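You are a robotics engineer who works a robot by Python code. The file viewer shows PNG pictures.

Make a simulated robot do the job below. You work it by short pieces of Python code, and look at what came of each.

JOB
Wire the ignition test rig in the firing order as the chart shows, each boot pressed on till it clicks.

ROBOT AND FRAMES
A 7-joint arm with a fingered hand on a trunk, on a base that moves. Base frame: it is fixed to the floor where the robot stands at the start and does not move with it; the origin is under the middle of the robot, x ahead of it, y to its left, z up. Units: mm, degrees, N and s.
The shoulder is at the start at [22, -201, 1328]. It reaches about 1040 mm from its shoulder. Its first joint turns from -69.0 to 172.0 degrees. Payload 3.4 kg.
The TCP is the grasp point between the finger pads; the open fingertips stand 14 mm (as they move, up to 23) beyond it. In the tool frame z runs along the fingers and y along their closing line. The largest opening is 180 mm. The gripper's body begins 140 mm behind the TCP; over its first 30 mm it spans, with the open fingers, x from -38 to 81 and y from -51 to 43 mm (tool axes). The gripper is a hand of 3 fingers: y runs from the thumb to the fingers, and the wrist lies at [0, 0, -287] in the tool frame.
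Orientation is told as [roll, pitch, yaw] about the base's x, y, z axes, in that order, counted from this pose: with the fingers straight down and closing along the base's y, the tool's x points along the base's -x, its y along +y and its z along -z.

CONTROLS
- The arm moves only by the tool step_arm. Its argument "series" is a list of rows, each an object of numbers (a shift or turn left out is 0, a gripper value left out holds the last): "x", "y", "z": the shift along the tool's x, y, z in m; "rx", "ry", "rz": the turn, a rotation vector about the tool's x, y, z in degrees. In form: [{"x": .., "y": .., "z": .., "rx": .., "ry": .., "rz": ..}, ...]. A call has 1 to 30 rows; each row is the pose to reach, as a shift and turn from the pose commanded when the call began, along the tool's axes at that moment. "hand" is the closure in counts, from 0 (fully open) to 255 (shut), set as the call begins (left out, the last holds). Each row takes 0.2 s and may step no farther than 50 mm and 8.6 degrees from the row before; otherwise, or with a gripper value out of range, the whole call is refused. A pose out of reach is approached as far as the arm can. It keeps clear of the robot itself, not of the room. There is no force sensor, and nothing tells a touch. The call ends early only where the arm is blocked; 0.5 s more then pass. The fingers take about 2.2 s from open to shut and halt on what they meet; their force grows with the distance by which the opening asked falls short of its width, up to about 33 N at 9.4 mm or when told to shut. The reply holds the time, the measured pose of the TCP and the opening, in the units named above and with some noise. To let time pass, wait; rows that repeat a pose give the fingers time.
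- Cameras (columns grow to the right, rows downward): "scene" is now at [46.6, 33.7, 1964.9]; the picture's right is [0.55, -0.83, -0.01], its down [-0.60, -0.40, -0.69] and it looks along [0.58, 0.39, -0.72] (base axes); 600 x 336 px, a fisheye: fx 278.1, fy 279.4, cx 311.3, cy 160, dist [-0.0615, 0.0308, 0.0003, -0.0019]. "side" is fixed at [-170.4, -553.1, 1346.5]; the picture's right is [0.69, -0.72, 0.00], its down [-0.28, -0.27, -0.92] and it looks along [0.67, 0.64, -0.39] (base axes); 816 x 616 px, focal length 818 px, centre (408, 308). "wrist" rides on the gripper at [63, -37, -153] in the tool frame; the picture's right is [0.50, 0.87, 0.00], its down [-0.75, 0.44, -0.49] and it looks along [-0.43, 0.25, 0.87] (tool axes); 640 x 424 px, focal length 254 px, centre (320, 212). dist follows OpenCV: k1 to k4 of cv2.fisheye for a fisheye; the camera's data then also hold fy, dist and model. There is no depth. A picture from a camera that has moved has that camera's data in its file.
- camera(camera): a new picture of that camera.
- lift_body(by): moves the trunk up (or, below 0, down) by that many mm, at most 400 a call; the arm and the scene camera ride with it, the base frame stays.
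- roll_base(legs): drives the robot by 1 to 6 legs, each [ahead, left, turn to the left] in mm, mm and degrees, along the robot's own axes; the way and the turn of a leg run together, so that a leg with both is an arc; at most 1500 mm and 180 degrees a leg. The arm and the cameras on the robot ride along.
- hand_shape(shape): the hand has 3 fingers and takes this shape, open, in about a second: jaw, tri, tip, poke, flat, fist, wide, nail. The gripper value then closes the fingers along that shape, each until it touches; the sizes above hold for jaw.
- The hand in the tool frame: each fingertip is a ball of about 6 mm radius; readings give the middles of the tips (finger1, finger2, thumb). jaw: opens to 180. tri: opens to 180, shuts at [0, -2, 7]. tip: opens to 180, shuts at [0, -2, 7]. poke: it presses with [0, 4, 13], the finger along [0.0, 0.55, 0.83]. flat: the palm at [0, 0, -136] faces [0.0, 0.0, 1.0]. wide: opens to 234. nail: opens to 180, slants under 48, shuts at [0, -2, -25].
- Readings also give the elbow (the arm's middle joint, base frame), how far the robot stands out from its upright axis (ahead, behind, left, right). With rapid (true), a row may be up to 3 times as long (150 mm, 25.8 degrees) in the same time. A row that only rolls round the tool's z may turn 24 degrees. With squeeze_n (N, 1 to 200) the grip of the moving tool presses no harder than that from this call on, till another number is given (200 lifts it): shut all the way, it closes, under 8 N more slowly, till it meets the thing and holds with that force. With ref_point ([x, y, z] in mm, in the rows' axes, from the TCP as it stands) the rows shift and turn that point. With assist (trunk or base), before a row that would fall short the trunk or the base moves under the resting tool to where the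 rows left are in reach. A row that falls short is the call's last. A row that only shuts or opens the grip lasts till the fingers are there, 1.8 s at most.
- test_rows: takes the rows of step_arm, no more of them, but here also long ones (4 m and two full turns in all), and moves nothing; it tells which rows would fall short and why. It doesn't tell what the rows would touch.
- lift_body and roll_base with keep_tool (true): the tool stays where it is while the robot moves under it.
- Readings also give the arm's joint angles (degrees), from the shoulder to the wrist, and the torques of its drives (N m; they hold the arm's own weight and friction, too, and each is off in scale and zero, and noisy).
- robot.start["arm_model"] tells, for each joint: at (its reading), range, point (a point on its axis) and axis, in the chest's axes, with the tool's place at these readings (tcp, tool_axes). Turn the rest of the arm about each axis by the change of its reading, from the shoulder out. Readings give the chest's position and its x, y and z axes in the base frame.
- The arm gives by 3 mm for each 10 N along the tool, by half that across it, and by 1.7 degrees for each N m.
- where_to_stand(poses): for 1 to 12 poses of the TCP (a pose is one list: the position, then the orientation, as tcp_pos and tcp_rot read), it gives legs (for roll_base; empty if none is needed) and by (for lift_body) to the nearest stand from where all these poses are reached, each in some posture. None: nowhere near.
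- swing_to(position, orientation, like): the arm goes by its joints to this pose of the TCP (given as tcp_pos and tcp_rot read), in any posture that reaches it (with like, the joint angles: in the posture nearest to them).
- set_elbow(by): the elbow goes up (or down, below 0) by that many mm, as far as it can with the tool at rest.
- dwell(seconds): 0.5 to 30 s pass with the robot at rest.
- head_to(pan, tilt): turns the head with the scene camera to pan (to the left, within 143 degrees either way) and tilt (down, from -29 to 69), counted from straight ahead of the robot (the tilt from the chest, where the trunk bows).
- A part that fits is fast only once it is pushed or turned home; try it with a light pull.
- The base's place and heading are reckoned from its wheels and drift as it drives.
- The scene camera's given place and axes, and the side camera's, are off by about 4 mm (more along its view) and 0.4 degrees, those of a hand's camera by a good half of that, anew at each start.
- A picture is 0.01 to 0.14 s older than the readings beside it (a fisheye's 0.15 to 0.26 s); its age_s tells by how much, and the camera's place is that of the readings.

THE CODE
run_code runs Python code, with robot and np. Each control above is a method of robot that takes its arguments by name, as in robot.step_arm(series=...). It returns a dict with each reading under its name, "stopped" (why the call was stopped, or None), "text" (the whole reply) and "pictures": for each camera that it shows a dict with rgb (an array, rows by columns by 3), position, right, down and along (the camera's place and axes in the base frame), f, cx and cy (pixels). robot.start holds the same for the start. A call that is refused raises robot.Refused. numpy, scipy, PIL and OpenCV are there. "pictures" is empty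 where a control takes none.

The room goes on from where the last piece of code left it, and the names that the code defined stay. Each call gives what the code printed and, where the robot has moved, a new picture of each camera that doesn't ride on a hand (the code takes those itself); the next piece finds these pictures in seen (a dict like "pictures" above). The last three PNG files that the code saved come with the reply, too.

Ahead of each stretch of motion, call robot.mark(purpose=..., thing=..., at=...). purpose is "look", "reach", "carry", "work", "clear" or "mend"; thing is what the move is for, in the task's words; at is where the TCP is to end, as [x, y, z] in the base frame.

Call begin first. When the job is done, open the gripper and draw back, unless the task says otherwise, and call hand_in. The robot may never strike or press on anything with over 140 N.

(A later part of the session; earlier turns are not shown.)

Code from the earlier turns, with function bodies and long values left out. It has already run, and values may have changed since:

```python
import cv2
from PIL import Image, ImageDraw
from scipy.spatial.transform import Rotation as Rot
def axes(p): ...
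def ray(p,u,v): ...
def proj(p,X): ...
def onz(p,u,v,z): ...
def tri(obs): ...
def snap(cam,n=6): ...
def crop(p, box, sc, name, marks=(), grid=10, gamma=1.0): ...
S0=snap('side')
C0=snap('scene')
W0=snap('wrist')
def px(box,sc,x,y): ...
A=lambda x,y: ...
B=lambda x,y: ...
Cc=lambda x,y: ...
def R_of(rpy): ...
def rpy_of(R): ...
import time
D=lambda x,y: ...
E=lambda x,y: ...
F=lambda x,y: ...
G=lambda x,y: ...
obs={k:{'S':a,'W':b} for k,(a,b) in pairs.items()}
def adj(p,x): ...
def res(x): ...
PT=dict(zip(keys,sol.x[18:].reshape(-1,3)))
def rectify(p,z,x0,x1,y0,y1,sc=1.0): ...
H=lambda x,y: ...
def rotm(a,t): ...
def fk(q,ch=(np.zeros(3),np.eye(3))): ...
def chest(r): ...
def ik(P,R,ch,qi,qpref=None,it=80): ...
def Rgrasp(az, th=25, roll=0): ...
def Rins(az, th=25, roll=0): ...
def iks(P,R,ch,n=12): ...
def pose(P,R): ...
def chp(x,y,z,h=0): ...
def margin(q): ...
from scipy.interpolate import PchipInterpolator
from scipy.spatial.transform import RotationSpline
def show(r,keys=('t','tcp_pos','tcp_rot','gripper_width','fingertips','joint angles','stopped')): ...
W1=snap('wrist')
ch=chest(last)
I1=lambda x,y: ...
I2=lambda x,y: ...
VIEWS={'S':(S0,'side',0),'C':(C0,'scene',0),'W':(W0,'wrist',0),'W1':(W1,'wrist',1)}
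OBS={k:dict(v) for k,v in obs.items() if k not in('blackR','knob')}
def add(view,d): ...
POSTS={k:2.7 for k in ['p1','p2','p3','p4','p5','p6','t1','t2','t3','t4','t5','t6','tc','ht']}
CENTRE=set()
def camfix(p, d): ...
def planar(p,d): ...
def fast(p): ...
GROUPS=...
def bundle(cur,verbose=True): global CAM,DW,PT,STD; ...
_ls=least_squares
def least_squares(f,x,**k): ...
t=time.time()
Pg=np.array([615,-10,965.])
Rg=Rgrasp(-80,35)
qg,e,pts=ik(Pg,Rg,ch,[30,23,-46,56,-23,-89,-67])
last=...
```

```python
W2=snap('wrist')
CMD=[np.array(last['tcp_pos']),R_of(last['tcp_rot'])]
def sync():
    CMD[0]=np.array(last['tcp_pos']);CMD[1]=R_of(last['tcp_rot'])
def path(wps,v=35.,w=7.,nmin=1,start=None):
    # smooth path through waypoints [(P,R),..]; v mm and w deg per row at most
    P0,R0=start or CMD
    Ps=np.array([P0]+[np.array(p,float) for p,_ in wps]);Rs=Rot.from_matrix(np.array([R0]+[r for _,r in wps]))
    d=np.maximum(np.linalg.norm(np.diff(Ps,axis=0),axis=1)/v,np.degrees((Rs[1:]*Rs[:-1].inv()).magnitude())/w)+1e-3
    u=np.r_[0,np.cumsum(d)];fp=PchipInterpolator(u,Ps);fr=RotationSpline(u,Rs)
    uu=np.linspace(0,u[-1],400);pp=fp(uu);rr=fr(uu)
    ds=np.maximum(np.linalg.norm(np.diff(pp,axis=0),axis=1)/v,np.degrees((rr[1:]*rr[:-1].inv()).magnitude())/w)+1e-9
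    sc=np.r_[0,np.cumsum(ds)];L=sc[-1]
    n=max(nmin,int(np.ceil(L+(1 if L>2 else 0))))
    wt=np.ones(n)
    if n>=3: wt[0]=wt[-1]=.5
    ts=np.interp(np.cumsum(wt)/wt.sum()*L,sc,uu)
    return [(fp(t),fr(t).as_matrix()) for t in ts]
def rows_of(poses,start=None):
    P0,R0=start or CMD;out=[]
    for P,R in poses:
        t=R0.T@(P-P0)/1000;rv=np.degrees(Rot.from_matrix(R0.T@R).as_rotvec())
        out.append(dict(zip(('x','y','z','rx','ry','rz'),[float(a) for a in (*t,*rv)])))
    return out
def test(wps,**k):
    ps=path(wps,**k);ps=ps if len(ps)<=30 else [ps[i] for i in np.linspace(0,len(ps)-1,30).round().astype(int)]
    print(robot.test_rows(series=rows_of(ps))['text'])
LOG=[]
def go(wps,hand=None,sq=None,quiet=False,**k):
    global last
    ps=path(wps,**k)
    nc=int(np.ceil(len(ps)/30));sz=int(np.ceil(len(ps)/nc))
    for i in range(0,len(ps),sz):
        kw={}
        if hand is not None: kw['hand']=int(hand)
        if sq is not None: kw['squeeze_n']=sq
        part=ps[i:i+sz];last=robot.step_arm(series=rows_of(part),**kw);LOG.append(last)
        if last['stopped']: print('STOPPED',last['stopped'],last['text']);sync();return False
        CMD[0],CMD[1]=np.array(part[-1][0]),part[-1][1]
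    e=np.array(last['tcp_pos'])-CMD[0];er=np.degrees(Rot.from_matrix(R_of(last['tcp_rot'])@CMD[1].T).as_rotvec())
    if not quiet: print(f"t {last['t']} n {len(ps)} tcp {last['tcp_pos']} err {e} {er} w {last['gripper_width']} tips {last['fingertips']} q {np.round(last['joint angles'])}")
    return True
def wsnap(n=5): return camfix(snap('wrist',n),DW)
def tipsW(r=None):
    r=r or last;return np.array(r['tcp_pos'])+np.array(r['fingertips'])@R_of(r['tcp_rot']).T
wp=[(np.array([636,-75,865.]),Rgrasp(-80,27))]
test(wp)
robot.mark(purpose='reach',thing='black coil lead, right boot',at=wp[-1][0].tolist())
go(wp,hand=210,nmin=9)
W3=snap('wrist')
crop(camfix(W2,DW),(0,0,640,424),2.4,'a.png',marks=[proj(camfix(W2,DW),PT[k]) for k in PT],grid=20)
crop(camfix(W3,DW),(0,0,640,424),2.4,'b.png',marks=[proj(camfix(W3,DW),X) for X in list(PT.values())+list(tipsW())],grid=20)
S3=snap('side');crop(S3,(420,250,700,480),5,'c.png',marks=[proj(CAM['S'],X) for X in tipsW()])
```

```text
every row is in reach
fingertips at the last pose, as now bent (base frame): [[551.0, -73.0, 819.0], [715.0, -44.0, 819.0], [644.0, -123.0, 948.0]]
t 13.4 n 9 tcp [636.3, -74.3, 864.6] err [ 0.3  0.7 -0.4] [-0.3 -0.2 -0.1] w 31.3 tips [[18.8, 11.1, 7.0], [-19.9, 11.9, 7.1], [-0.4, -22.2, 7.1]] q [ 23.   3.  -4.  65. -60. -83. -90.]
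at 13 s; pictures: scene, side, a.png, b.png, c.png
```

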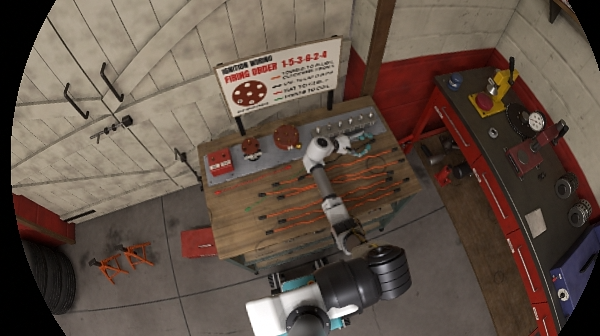

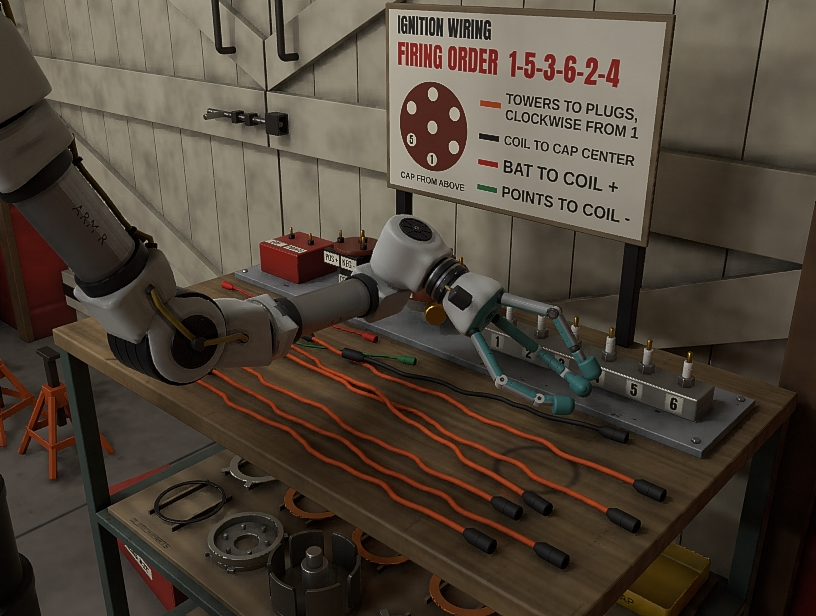

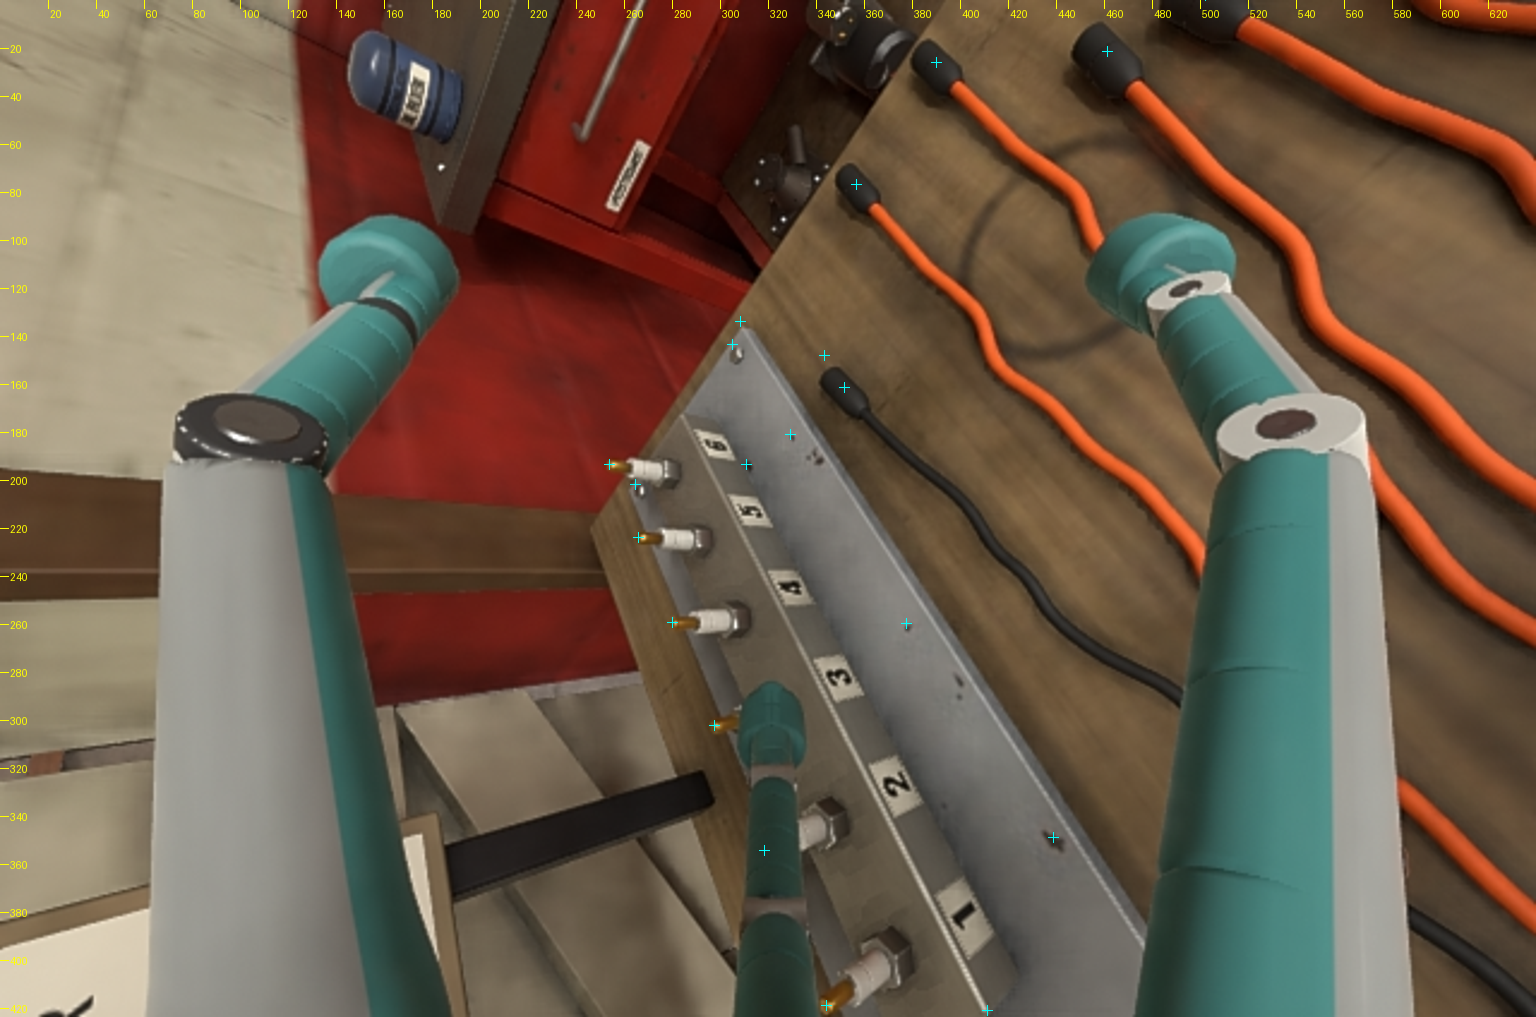

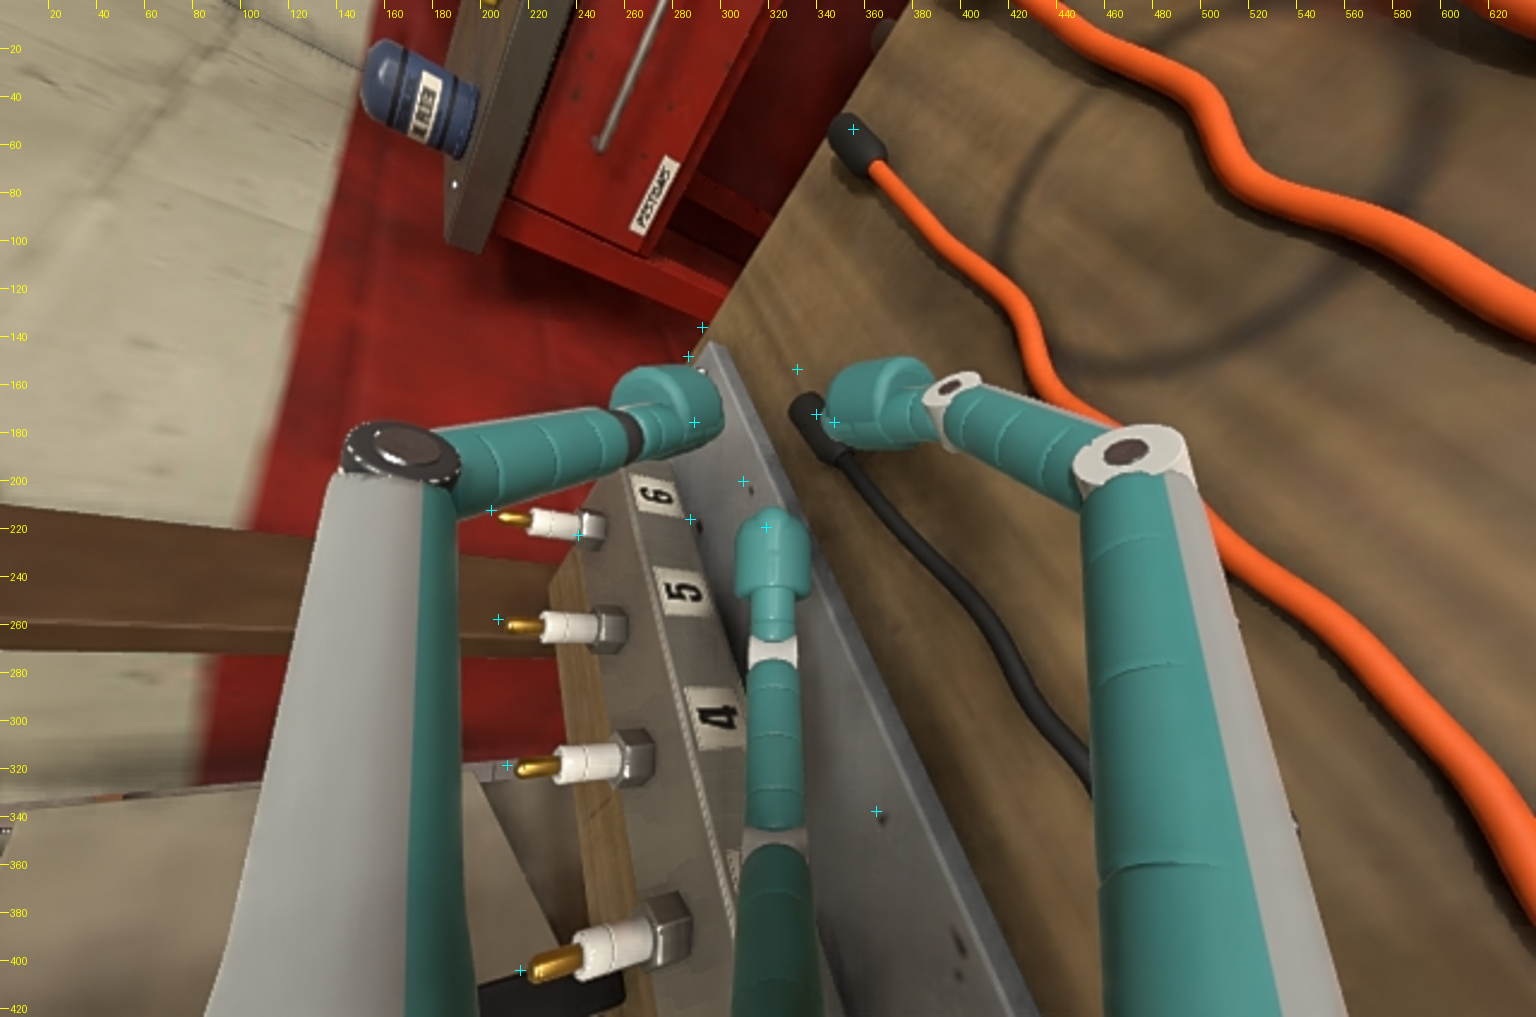

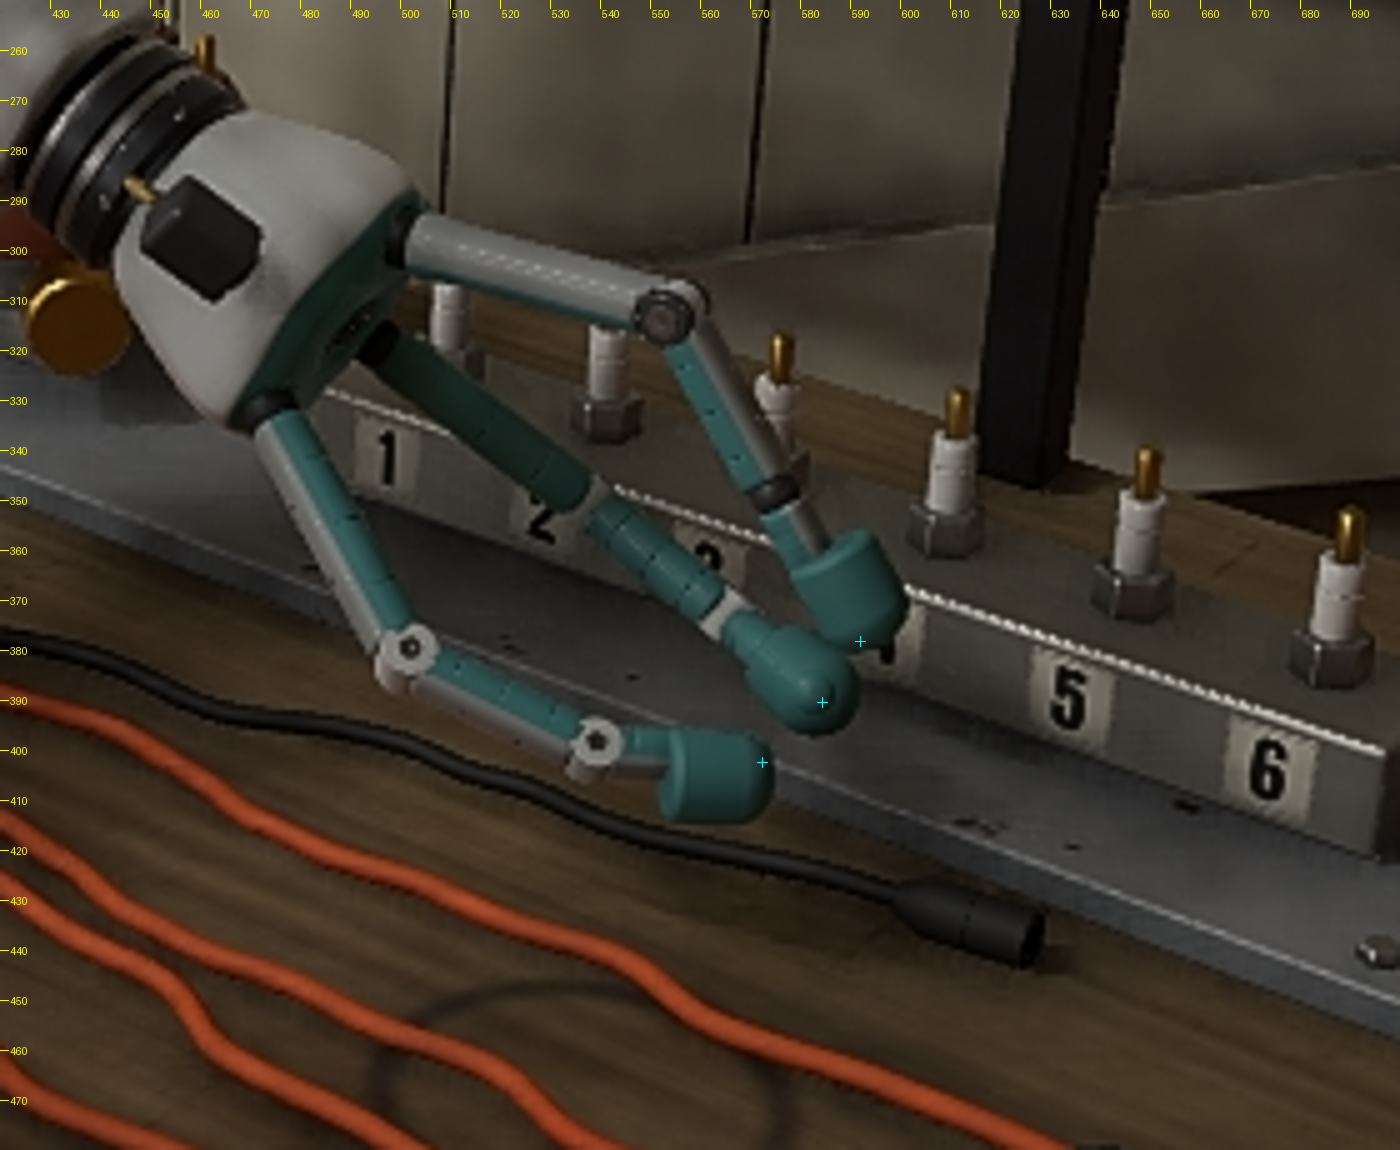

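```python
crop(W3,(195,130,425,424),4.5,'a.png')
crop(W2,(240,130,470,424),4.5,'b.png')
J=lambda x,y:px((420,250),5,x,y)
W3a=camfix(W3,DW);Rt=R_of(last['tcp_rot']);Pt=np.array(last['tcp_pos'])
for n,a,b in [('f1 knuckle face',J(410,647),G(1127,451)),('f1 distal face',J(597,740),G(949,386)),('th knuckle face',J(663,316),G(406,450)),('f2 knuckle',J(598,498),G(775,845)),('f2 distal',J(722,615),G(773,652)),('f2 thimble',J(805,682),G(773,555)),('f1 thimble',J(715,775),G(880,402)),('th thimble',J(848,590),G(667,410))]:
    X,e=tri([(CAM['S'],*a),(W3a,*b)]);t=Rt.T@(X-Pt);print(n,t,'r',np.hypot(*t[:2]).round(1),e)
```

```text
f1 knuckle face [ 58.3  23.  -74.8] r 62.6 [array([ 0.1, -0.1]), array([0.7, 0. ])]
f1 distal face [ 46.9  17.5 -25.9] r 50.0 [array([-0.1,  0. ]), array([-0.2,  0. ])]
th knuckle face [  8.2 -63.5 -75.3] r 64.1 [array([-0.3,  2.2]), array([-9.8,  1.3])]
f2 knuckle [-45.6  25.7 -73.5] r 52.3 [array([-1.2,  1.6]), array([-5.3,  0.5])]
f2 distal [-34.6  21.2 -27.8] r 40.6 [array([-0.5,  0.7]), array([-1.7,  0.1])]
f2 thimble [-24.2  15.    0.2] r 28.5 [array([-0.7,  0.9]), array([-2.1,  0.1])]
f1 thimble [30.8 15.6  0.4] r 34.5 [array([-0.5,  0.4]), array([-1.2,  0.1])]
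th thimble [  2.1 -31.6  -2.4] r 31.7 [array([-0.5,  1. ]), array([-2.2,  0.2])]
at 13 s; pictures: a.png, b.png
```

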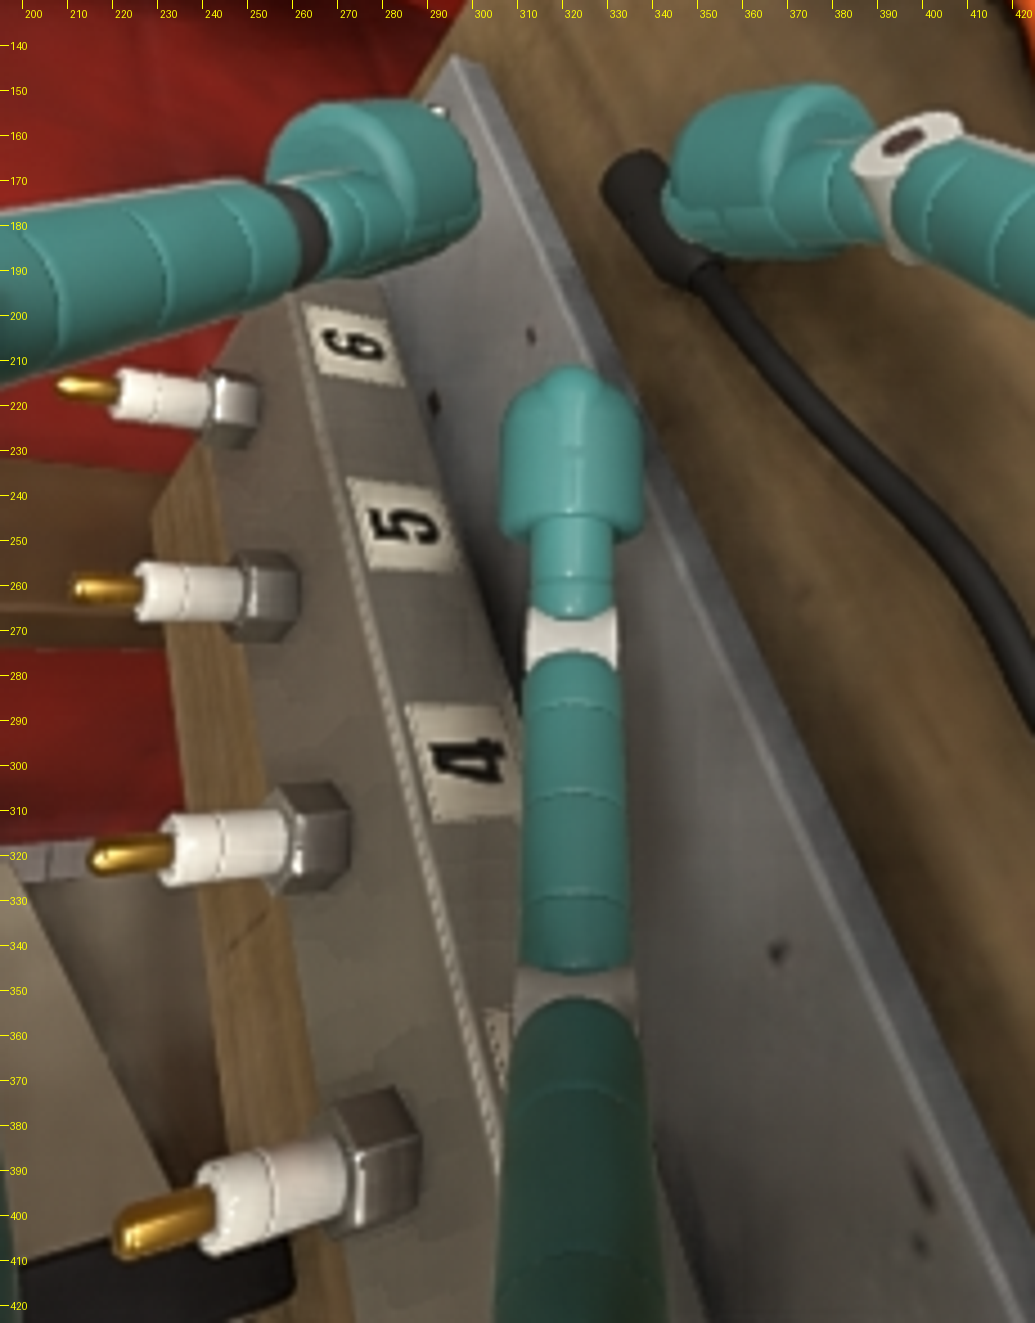

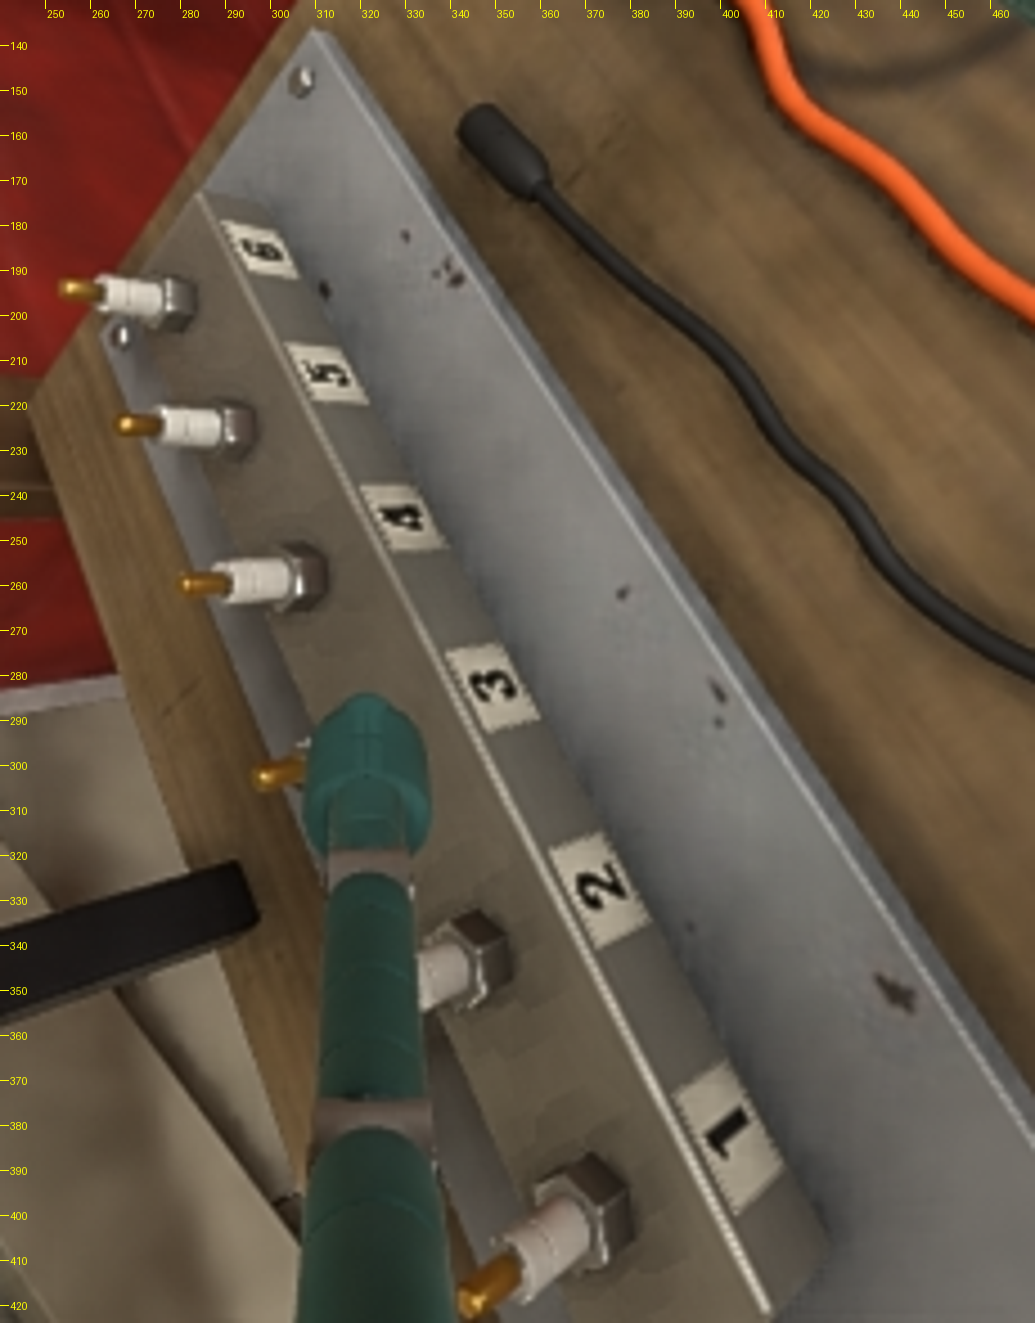

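```python
K3=lambda x,y:px((195,130),4.5,x,y);K2=lambda x,y:px((240,130),4.5,x,y)
VIEWS['W2']=(W2,'wrist',1);VIEWS['W3']=(W3,'wrist',1)
add('W3',{'p6':K3(55,385),'p5':K3(71,590),'p4':K3(87,859),'p3':K3(113,1237),'spot3':K3(433,404),'spot4':K3(531,335),'spot5':K3(778,953),'plateFR':K3(455,59),'kR':K3(663,220),'bR':G(857,146)})
add('W2',{'p6':K2(57,288),'p5':K2(116,425),'p4':K2(178,584),'p3':K2(251,778),'p1':K2(463,1313),'spot3':K2(324,290),'spot4':K2(405,236),'spot5':K2(623,593),'spot2':K2(895,993),'plateFR':K2(316,32),'screwFR':K2(301,80),'screwBR':K2(122,336),'blk':K2(768,1312),'kR':K2(503,152),'bR':G(858,188),'cR':G(937,68),'aR':G(1107,60)})
bundle(1)
for k in OBS: print(k,PT[k],end='; ')
W3a=camfix(W3,DW)
crop(W3a,(245,140,405,260),9,'a.png',marks=[proj(W3a,X) for X in tipsW()])
```

```text
wrist mount [-0.77, -0.27, 3.55, 0.2, 0.04, -0.06] stands {0: [1.56, 5.02, 0.08]} rms 0.4551899850252756
p1 [760.9 121.2 888.6]; p2 [762.3  64.7 888.6]; p3 [763.8   8.3 888.7]; p6 [ 768.2 -159.8  888.8]; t1 [711.8 276.9 917.2]; t5 [734.  317.6 917.2]; t3 [780.4 318.7 917.1]; t6 [804.6 279.2 917.1]; t2 [782.4 238.5 917.2]; t4 [736.1 237.3 917.2]; tc [758.2 278.  917.1]; screwFR [ 698.9 -212.8  813. ]; screwBR [ 839.3 -209.1  813. ]; plateFR [ 685.6 -225.8  810.4]; blk [730.8 147.9 842. ]; screwFL [672.6 676.  813. ]; plateFL [658.1 689.2 810.5]; boxTFR [698.3 548.2 868.5]; boxBFR [703.  555.5 810.5]; pts [755.3 578.9 889.1]; ht [763.4 446.  921. ]; spot1 [682.6 339.2 810.5]; spot2 [684.8 109.4 810.5]; bR [ 574.8 -219.1  806.1]; cR [ 506.7 -225.1  806.1]; aR [ 467.4 -141.8  806.1]; dR [ 438.  -122.9  806.1]; eR [ 406.9 -202.3  806.1]; fR [ 374.7 -136.2  806.1]; kR [ 652.3 -127.7  806.1]; gR [625.2 205.6 804.3]; rR [642.1 304.1 803.8]; kL [567.2 262.6 814.3]; bL [575.4 383.6 806.7];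 aL [544.6 454.4 808.1]; cL [508.3 378.2 806.1]; dL [442.2 480.7 806.1]; eL [401.5 400.8 806.1]; fL [370.3 467.2 806.1]; gL [496.6 532.5 805.3]; rL [616.5 654.7 805.1]; p5 [ 766.7 -103.8  888.5]; bat [751.1 629.  889.2]; pos [739.2 476.5 920.2]; neg [740.7 421.2 920.2]; spot3 [ 734.8 -142.4  810.6]; spot4 [ 695.2 -131.1  810.5]; spot5 [693.    3.9 810.5]; spot6 [682.5 565.5 810.5]; p4 [765.2 -47.8 888.7];
at 13 s; pictures: a.png
```

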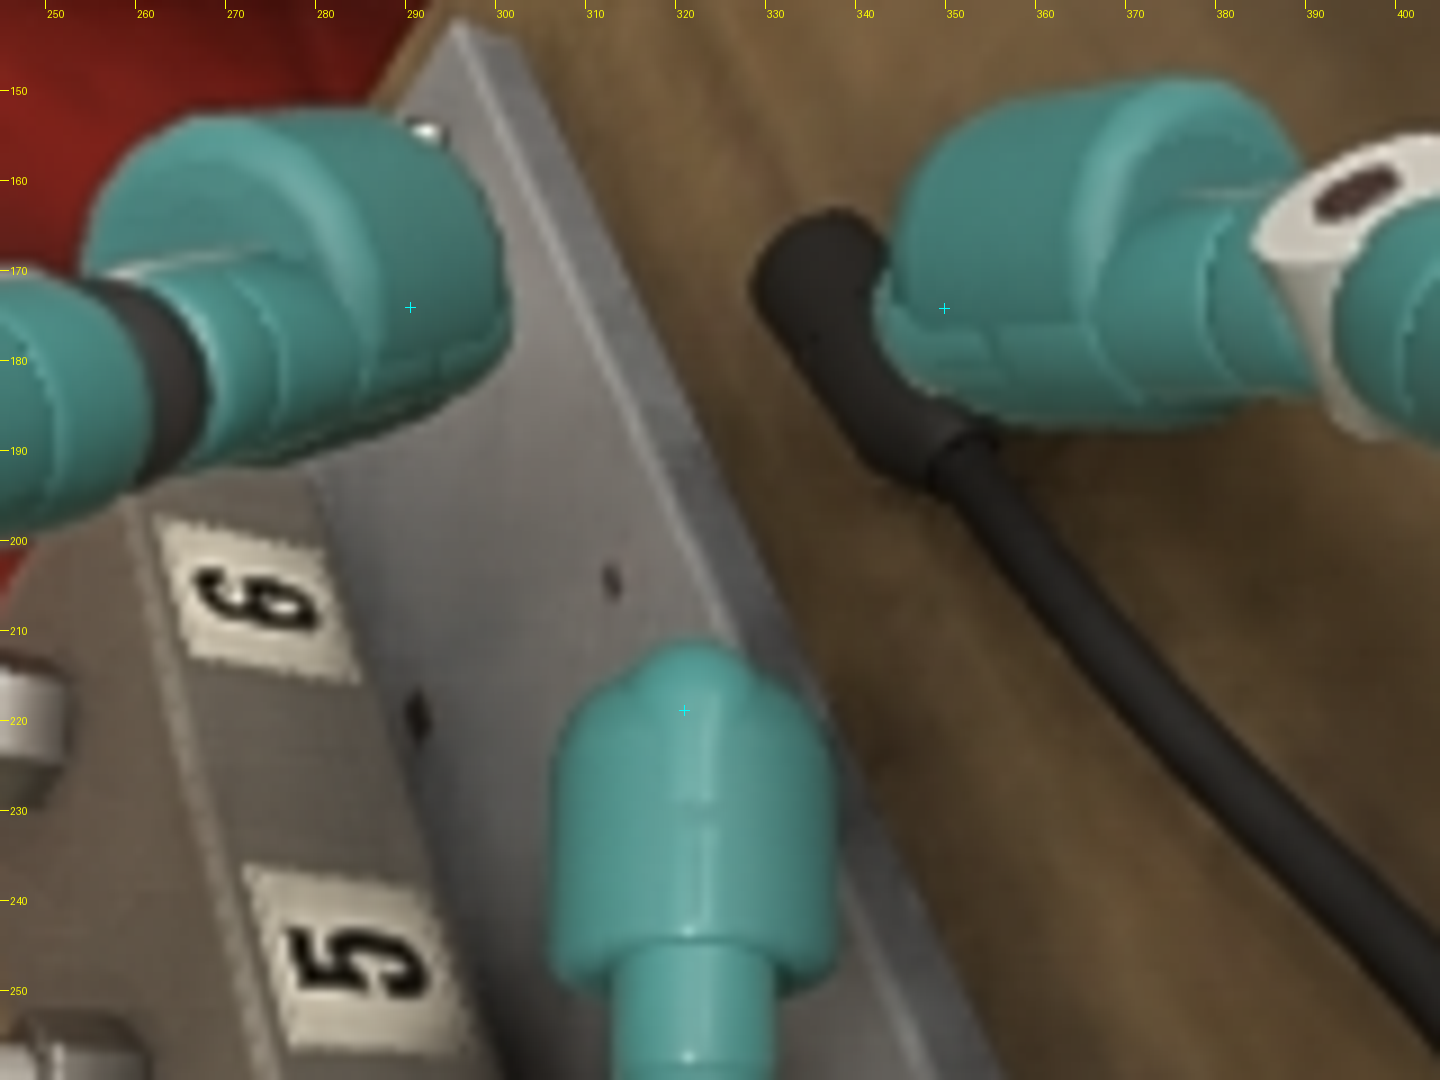

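```python
from scipy.spatial import ConvexHull
from scipy.ndimage import map_coordinates, gaussian_filter
BIG=dict(R=8.2,L=36.,Lc=27.,r=4.6);SMALL=dict(R=6.5,L=28.,Lc=20.,r=3.2)
def projN(p,X):
    c=(np.asarray(X,float)-p['position'])@np.array([p['right'],p['down'],p['along']]).T
    if p.get('model')=='fisheye': return np.array([proj(p,x) for x in X])
    return np.c_[p['cx']+p['f']*c[:,0]/c[:,2],p['cy']+p['f']*c[:,1]/c[:,2]]
def unit(v): v=np.array(v,float);return v/np.linalg.norm(v)
def ring(c,a,r,n=36):
    e1=unit(np.cross(a,[.31,.52,.8]));e2=np.cross(a,e1);t=np.linspace(0,2*np.pi,n,endpoint=False)
    return c+r*(np.outer(np.cos(t),e1)+np.outer(np.sin(t),e2))
def outline(p,M,a,B=BIG):
    # M mouth centre, a points out of the mouth
    X=np.vstack([ring(M,a,B['R']),ring(M-a*B['Lc'],a,B['R']),ring(M-a*B['L'],a,B['r'])]);u=projN(p,X)
    return u[ConvexHull(u).vertices]
def over(p,ctr,half,sc,name=None,boots=(),marks=(),lines=(),gamma=.7,grid=10):
    c=proj(p,ctr) if len(ctr)==3 else ctr;hx,hy=(half,half) if np.isscalar(half) else half
    box=[int(c[0]-hx),int(c[1]-hy)];box+=[box[0]+2*hx,box[1]+2*hy]
    im=crop(p,box,sc,None,marks=[proj(p,m) if len(m)==3 else m for m in marks],gamma=gamma,grid=grid);d=ImageDraw.Draw(im)
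    T=lambda u:[tuple(x) for x in (np.array(u)-box[:2])*sc]
    for M,a,B in boots:
        o=outline(p,M,a,B);d.line(T(np.vstack([o,o[:1]])),fill='lime')
        o=projN(p,ring(M-a*B['L'],a,B['r']));d.line(T(np.vstack([o,o[:1]])),fill='magenta')
    for l in lines: d.line(T(projN(p,l)),fill='cyan')
    if name: im.save(name)
    return im
def side_by_side(ims,name):
    W=sum(i.width for i in ims);Hh=max(i.height for i in ims);o=Image.new('RGB',(W,Hh));x=0
    for i in ims:o.paste(i,(x,0));x+=i.width
    o.save(name)
def withpose(p,c):
    q=dict(p)
    for k in('position','right','down','along'):q[k]=c[k]
    return q
def bootness(p,col):
    f=p['rgb'].astype(float);R_,G_,B_=f[...,0],f[...,1],f[...,2];S=R_+G_+B_+1
    teal=((G_-R_)/S>.06)&((B_-R_)/S>.05)
    if col=='k': g=-np.log(f.max(2)+8)-2.0*(R_-B_)/S
    elif col=='r': g=3*(R_-G_)/S
    else: g=4*(G_-np.maximum(R_,B_))/S
    return gaussian_filter(g,.5),cv2.dilate(teal.astype('u1'),np.ones((3,3),'u1'))>0
def edgefit(views,par,x0,sig,B=BIG,col='k',rng_=(4,3,2,1.5),verbose=True):
    x=np.array(x0,float);G_=[bootness(p,col) for p in views]
    for rg in rng_:
        M,a=par(x);tg=[]
        for p,(g,teal) in zip(views,G_):
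            o=outline(p,M,a,B);o2=np.vstack([o,o[:1]]);sl=np.r_[0,np.cumsum(np.linalg.norm(np.diff(o2,axis=0),axis=1))]
            ss=np.arange(0,sl[-1],1.);f=lambda t:np.c_[np.interp(t%sl[-1],sl,o2[:,0]),np.interp(t%sl[-1],sl,o2[:,1])]
            u=f(ss);tn=f(ss+.7)-f(ss-.7);n=np.c_[tn[:,1],-tn[:,0]];n/=np.linalg.norm(n,axis=1)[:,None]
            n*=np.sign(((u-u.mean(0))*n).sum(1))[:,None]
            tt=np.arange(-rg-.5,rg+.51,.25);Q=u[:,None]+tt[None,:,None]*n[:,None]
            v=map_coordinates(g,[Q[...,1]-.5,Q[...,0]-.5],order=3,mode='nearest');gr=v[:,:-4]-v[:,4:];k=gr.argmax(1);e=u+tt[2:-2][k][:,None]*n
            bad=map_coordinates(teal.astype(float),[e[:,1]-.5,e[:,0]-.5],order=0,mode='nearest')>0
            ok=(gr.max(1)>.1)&~bad&(k>0)&(k<gr.shape[1]-1);tg.append((p,e[ok],n[ok]))
        def res(x):
            M,a=par(x);r=list((x-x0)/sig)
            for p,e,n in tg:
                if len(e): o=outline(p,M,a,B);r+=list(((o@n.T).max(0)-(e*n).sum(1))/.6)
            return np.array(r)
        so=_ls(res,x,loss='cauchy',diff_step=None,x_scale=np.array(sig,float));x=so.x
    if verbose: print('edges',[len(t[1]) for t in tg],'median px',round(np.median(np.abs(so.fun[len(x):]))*.6,2))
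    return x
def azel(az,el=0): az,el=np.radians([az,el]);return np.array([np.cos(az)*np.cos(el),np.sin(az)*np.cos(el),np.sin(el)])
par5=lambda x:(x[:3],azel(x[3],x[4]))
Sc=CAM['S'];a=azel(-80)
x=edgefit([CAM['W3'],CAM['W2'],withpose(S3,Sc)],par5,np.r_[PT['kR']+18*a,-80,0],[4,4,3,10,2]);print(x)
M,a=par5(x);c=M-18*a
side_by_side([over(CAM['W3'],c,25,10,boots=[(M,a,BIG)]),over(CAM['W2'],c,25,10,boots=[(M,a,BIG)]),over(withpose(S3,Sc),c,25,10,boots=[(M,a,BIG)])],'a.png')
x2=edgefit([CAM['W3'],CAM['W2'],Sc],par5,np.r_[PT['bR']+18*azel(-90),-90,0],[4,4,3,10,2]);print(x2)
M2,a2=par5(x2);c=M2-18*a2
side_by_side([over(v,c,25,10,boots=[(M2,a2,BIG)]) for v in (CAM['W3'],CAM['W2'],Sc)],'b.png')
```

```text
edges [56, 63, 73] median px 0.26
[ 655.3 -142.4  805.3  -79.4   -1.3]
edges [65, 50, 77] median px 0.5
[ 575.6 -235.6  805.5  -89.9   -0.1]
at 13 s; pictures: a.png, b.png
```

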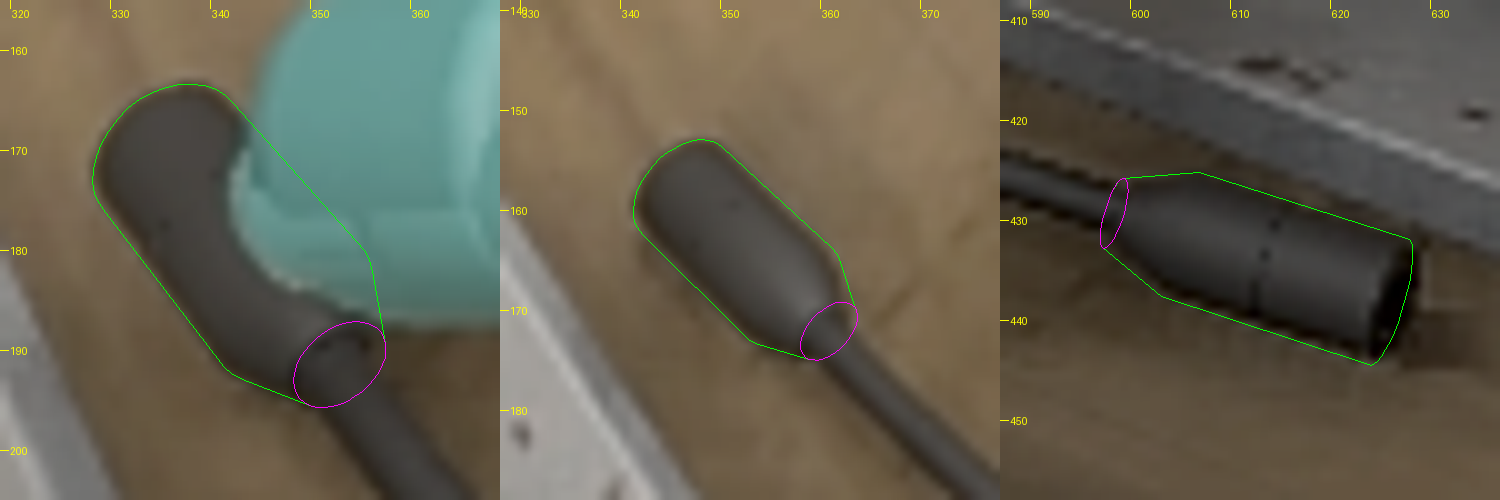

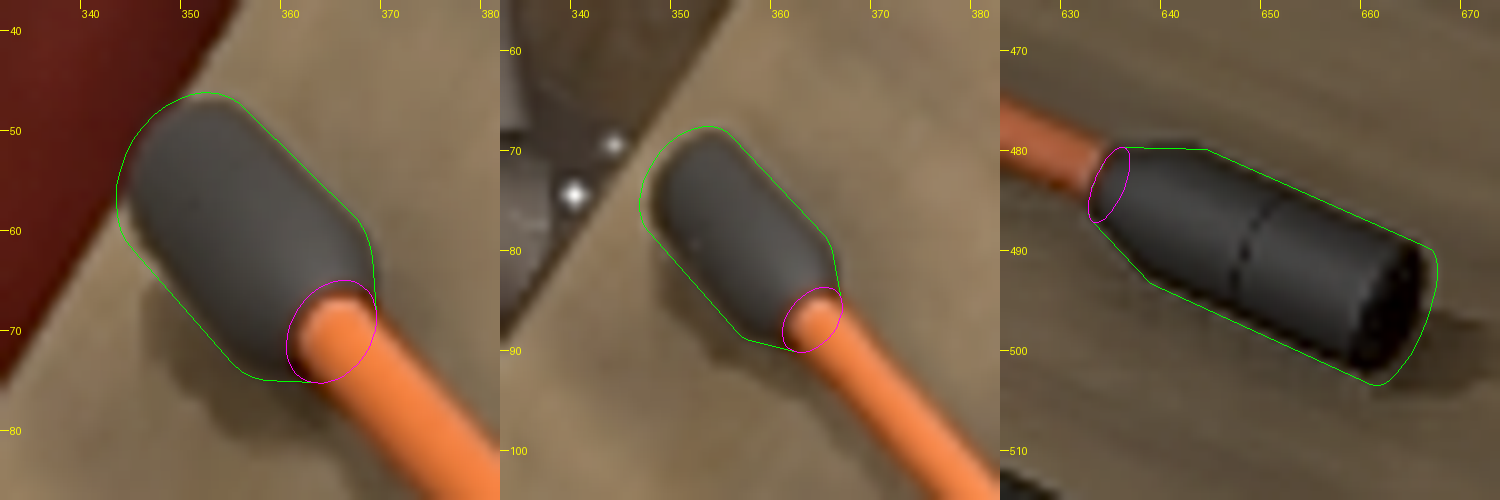

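```python
BIG.update(R=8.0,L=35.,Lc=26.,r=4.3);ZT=797.6
def fingers(P,R,r):
    out=[]
    for az in (30,150,-90):
        e=azel(az);nodes=[(r,7,6.3),(r+26+(22-r)*.15,-26,7.3),(62-(22-r)*.4,-75,9.5),(40,-140,9)]
        pts=[]
        for (a,b) in zip(nodes[:-1],nodes[1:]):
            for t in np.linspace(0,1,7):
                n=np.array(a)*(1-t)+np.array(b)*t;pts.append(np.r_[P+R@(e*n[0]+[0,0,n[1]]),n[2]])
        out.append(np.array(pts))
    return out
def grasp_pose(M,az,th,s_=21.,h=6.5,r=16.5,azh=None):
    R=Rgrasp(az if azh is None else azh,th);c=np.array(M,float)-azel(az)*s_;c[2]=ZT+h
    return c-R@np.array([0,r/2,7]),R
edge=lambda y:PT['plateFR'][0]+(y-PT['plateFR'][1])*(PT['plateFL'][0]-PT['plateFR'][0])/(PT['plateFL'][1]-PT['plateFR'][1])
def plate_clear(P,R,r):
    f=np.vstack(fingers(P,R,r));dx=np.maximum(edge(f[:,1])-f[:,0],0);dz=np.maximum(f[:,2]-810.5,0)
    return (np.hypot(dx,dz)-f[:,3]).min()
Mk=x[:3].copy()
for th in (30,35,40):
    for azh in (-79,-72,-65):
        P,R=grasp_pose(Mk,-79.4,th,azh=azh,r=20);print(th,azh,'plate',plate_clear(P,R,20).round(1),'link bottoms',(fingers(P,R,20)[0][[0,6,13],2]-[6.3,7.3,9.5]-ZT))
```

```text
30 -79 plate -7.3 link bottoms [ 0.2  4.3 20.2]
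30 -72 plate -4.9 link bottoms [ 0.2  4.3 20.2]
30 -65 plate 0.8 link bottoms [ 0.2  4.3 20.2]
35 -79 plate -6.7 link bottoms [ 0.2  7.4 27.2]
35 -72 plate -4.4 link bottoms [ 0.2  7.4 27.2]
35 -65 plate 0.8 link bottoms [ 0.2  7.4 27.2]
40 -79 plate -4.3 link bottoms [ 0.2 10.3 33.9]
40 -72 plate -2.1 link bottoms [ 0.2 10.3 33.9]
40 -65 plate 1.6 link bottoms [ 0.2 10.3 33.9]
at 13 s; pictures: none, as the robot has not moved
```

```python
Pk,Rk=grasp_pose(Mk+[-2,0,0],-79.4,36,azh=-71,r=20.5)
robot.mark(purpose='reach',thing='black coil lead, right boot',at=Pk.tolist())
go([(Pk+[-2,8,28],Rk),(Pk+[0,0,9],Rk)],hand=215,v=20)
def look(ctr,boots=(),name='a.png',marks=None,hw=(70,55),hs=(45,55),extra=()):
    global Wn,Sn
    Wn=wsnap();Sn=withpose(snap('side',5),CAM['S'])
    mk=list(tipsW()) if marks is None else list(marks)
    mk+=list(extra)
    side_by_side([over(Wn,ctr,hw,7,boots=boots,marks=mk),over(Sn,ctr,hs,7,boots=boots,marks=mk)],name)
look(Mk-18*azel(-79.4),[(Mk,azel(-79.4),BIG)]);print(tipsW())
```

```text
t 15.0 n 5 tcp [649.5, -121.4, 825.8] err [-0.1  0.7  0.3] [-0.   0.1 -0. ] w 27.8 tips [[17.8, 10.1, 7.1], [-18.4, 9.5, 7.1], [0.2, -19.9, 7.0]] q [  21.    6.    1.   68.  -47.  -72. -103.]
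[[ 632.6 -127.   813.5]
 [ 666.9 -115.6  813.9]
 [ 655.  -137.9  837.8]]
at 15 s; pictures: scene, side, a.png
```

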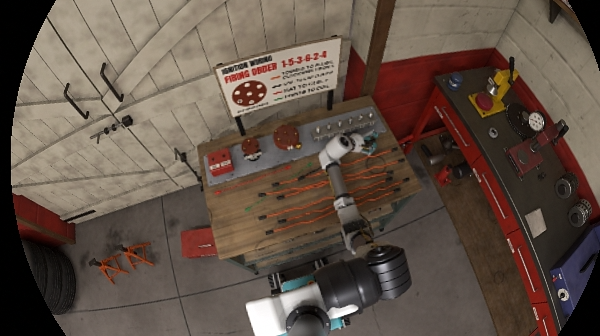

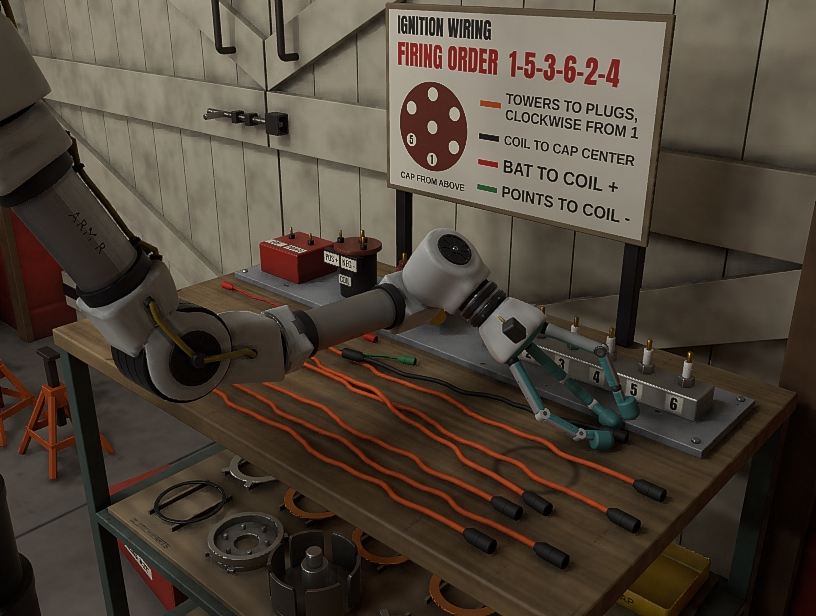

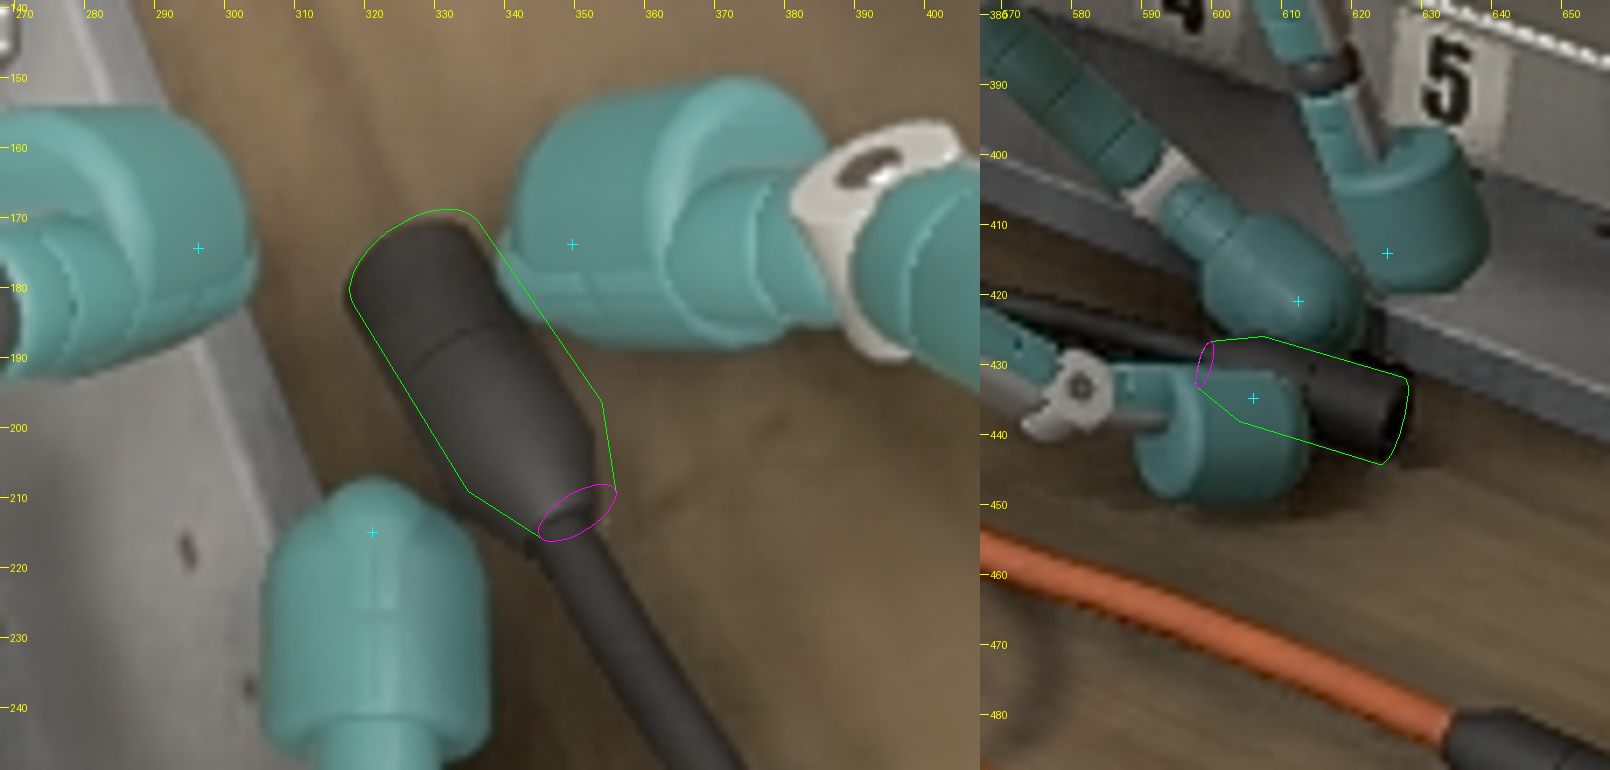

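```python
x=edgefit([Wn,CAM['W3'],CAM['W2'],withpose(S3,Sc)],par5,np.r_[Mk,-79.4,0],[4,4,3,10,2]);print(x)
x=edgefit([Wn,withpose(S3,Sc)],par5,np.r_[Mk,-79.4,0],[4,4,3,10,2]);print(x)
print(last['joint torques'])
Pk=Pk+[.7,0,0]
go([(Pk+[0,0,2],Rk)],nmin=2)
print(last['joint torques'],tipsW())
look(Mk-18*azel(-79.4),[(Mk,azel(-79.4),BIG)])
```

```text
edges [94, 52, 61, 75] median px 0.5
[ 656.1 -141.8  806.   -79.2   -0.3]
edges [106, 74] median px 0.5
[ 657.  -142.   805.4  -79.5    0. ]
[17.52, 1.62, -0.18, 6.75, -1.29, 0.12, -0.14]
t 16.0 n 2 tcp [650.7, -120.3, 822.0] err [0.4 1.8 3.5] [ 0.2 -0.3  0.2] w 27.0 tips [[17.8, 10.1, 7.1], [-15.7, 7.3, 7.0], [0.2, -19.9, 7.0]] q [  21.    6.    2.   67.  -47.  -71. -102.]
[15.07, 1.9, 0.74, 4.3, -0.26, 0.24, -0.23] [[ 633.9 -125.9  809.6]
 [ 666.  -116.4  812.1]
 [ 656.2 -136.8  834. ]]
at 16 s; pictures: scene, side, a.png
```

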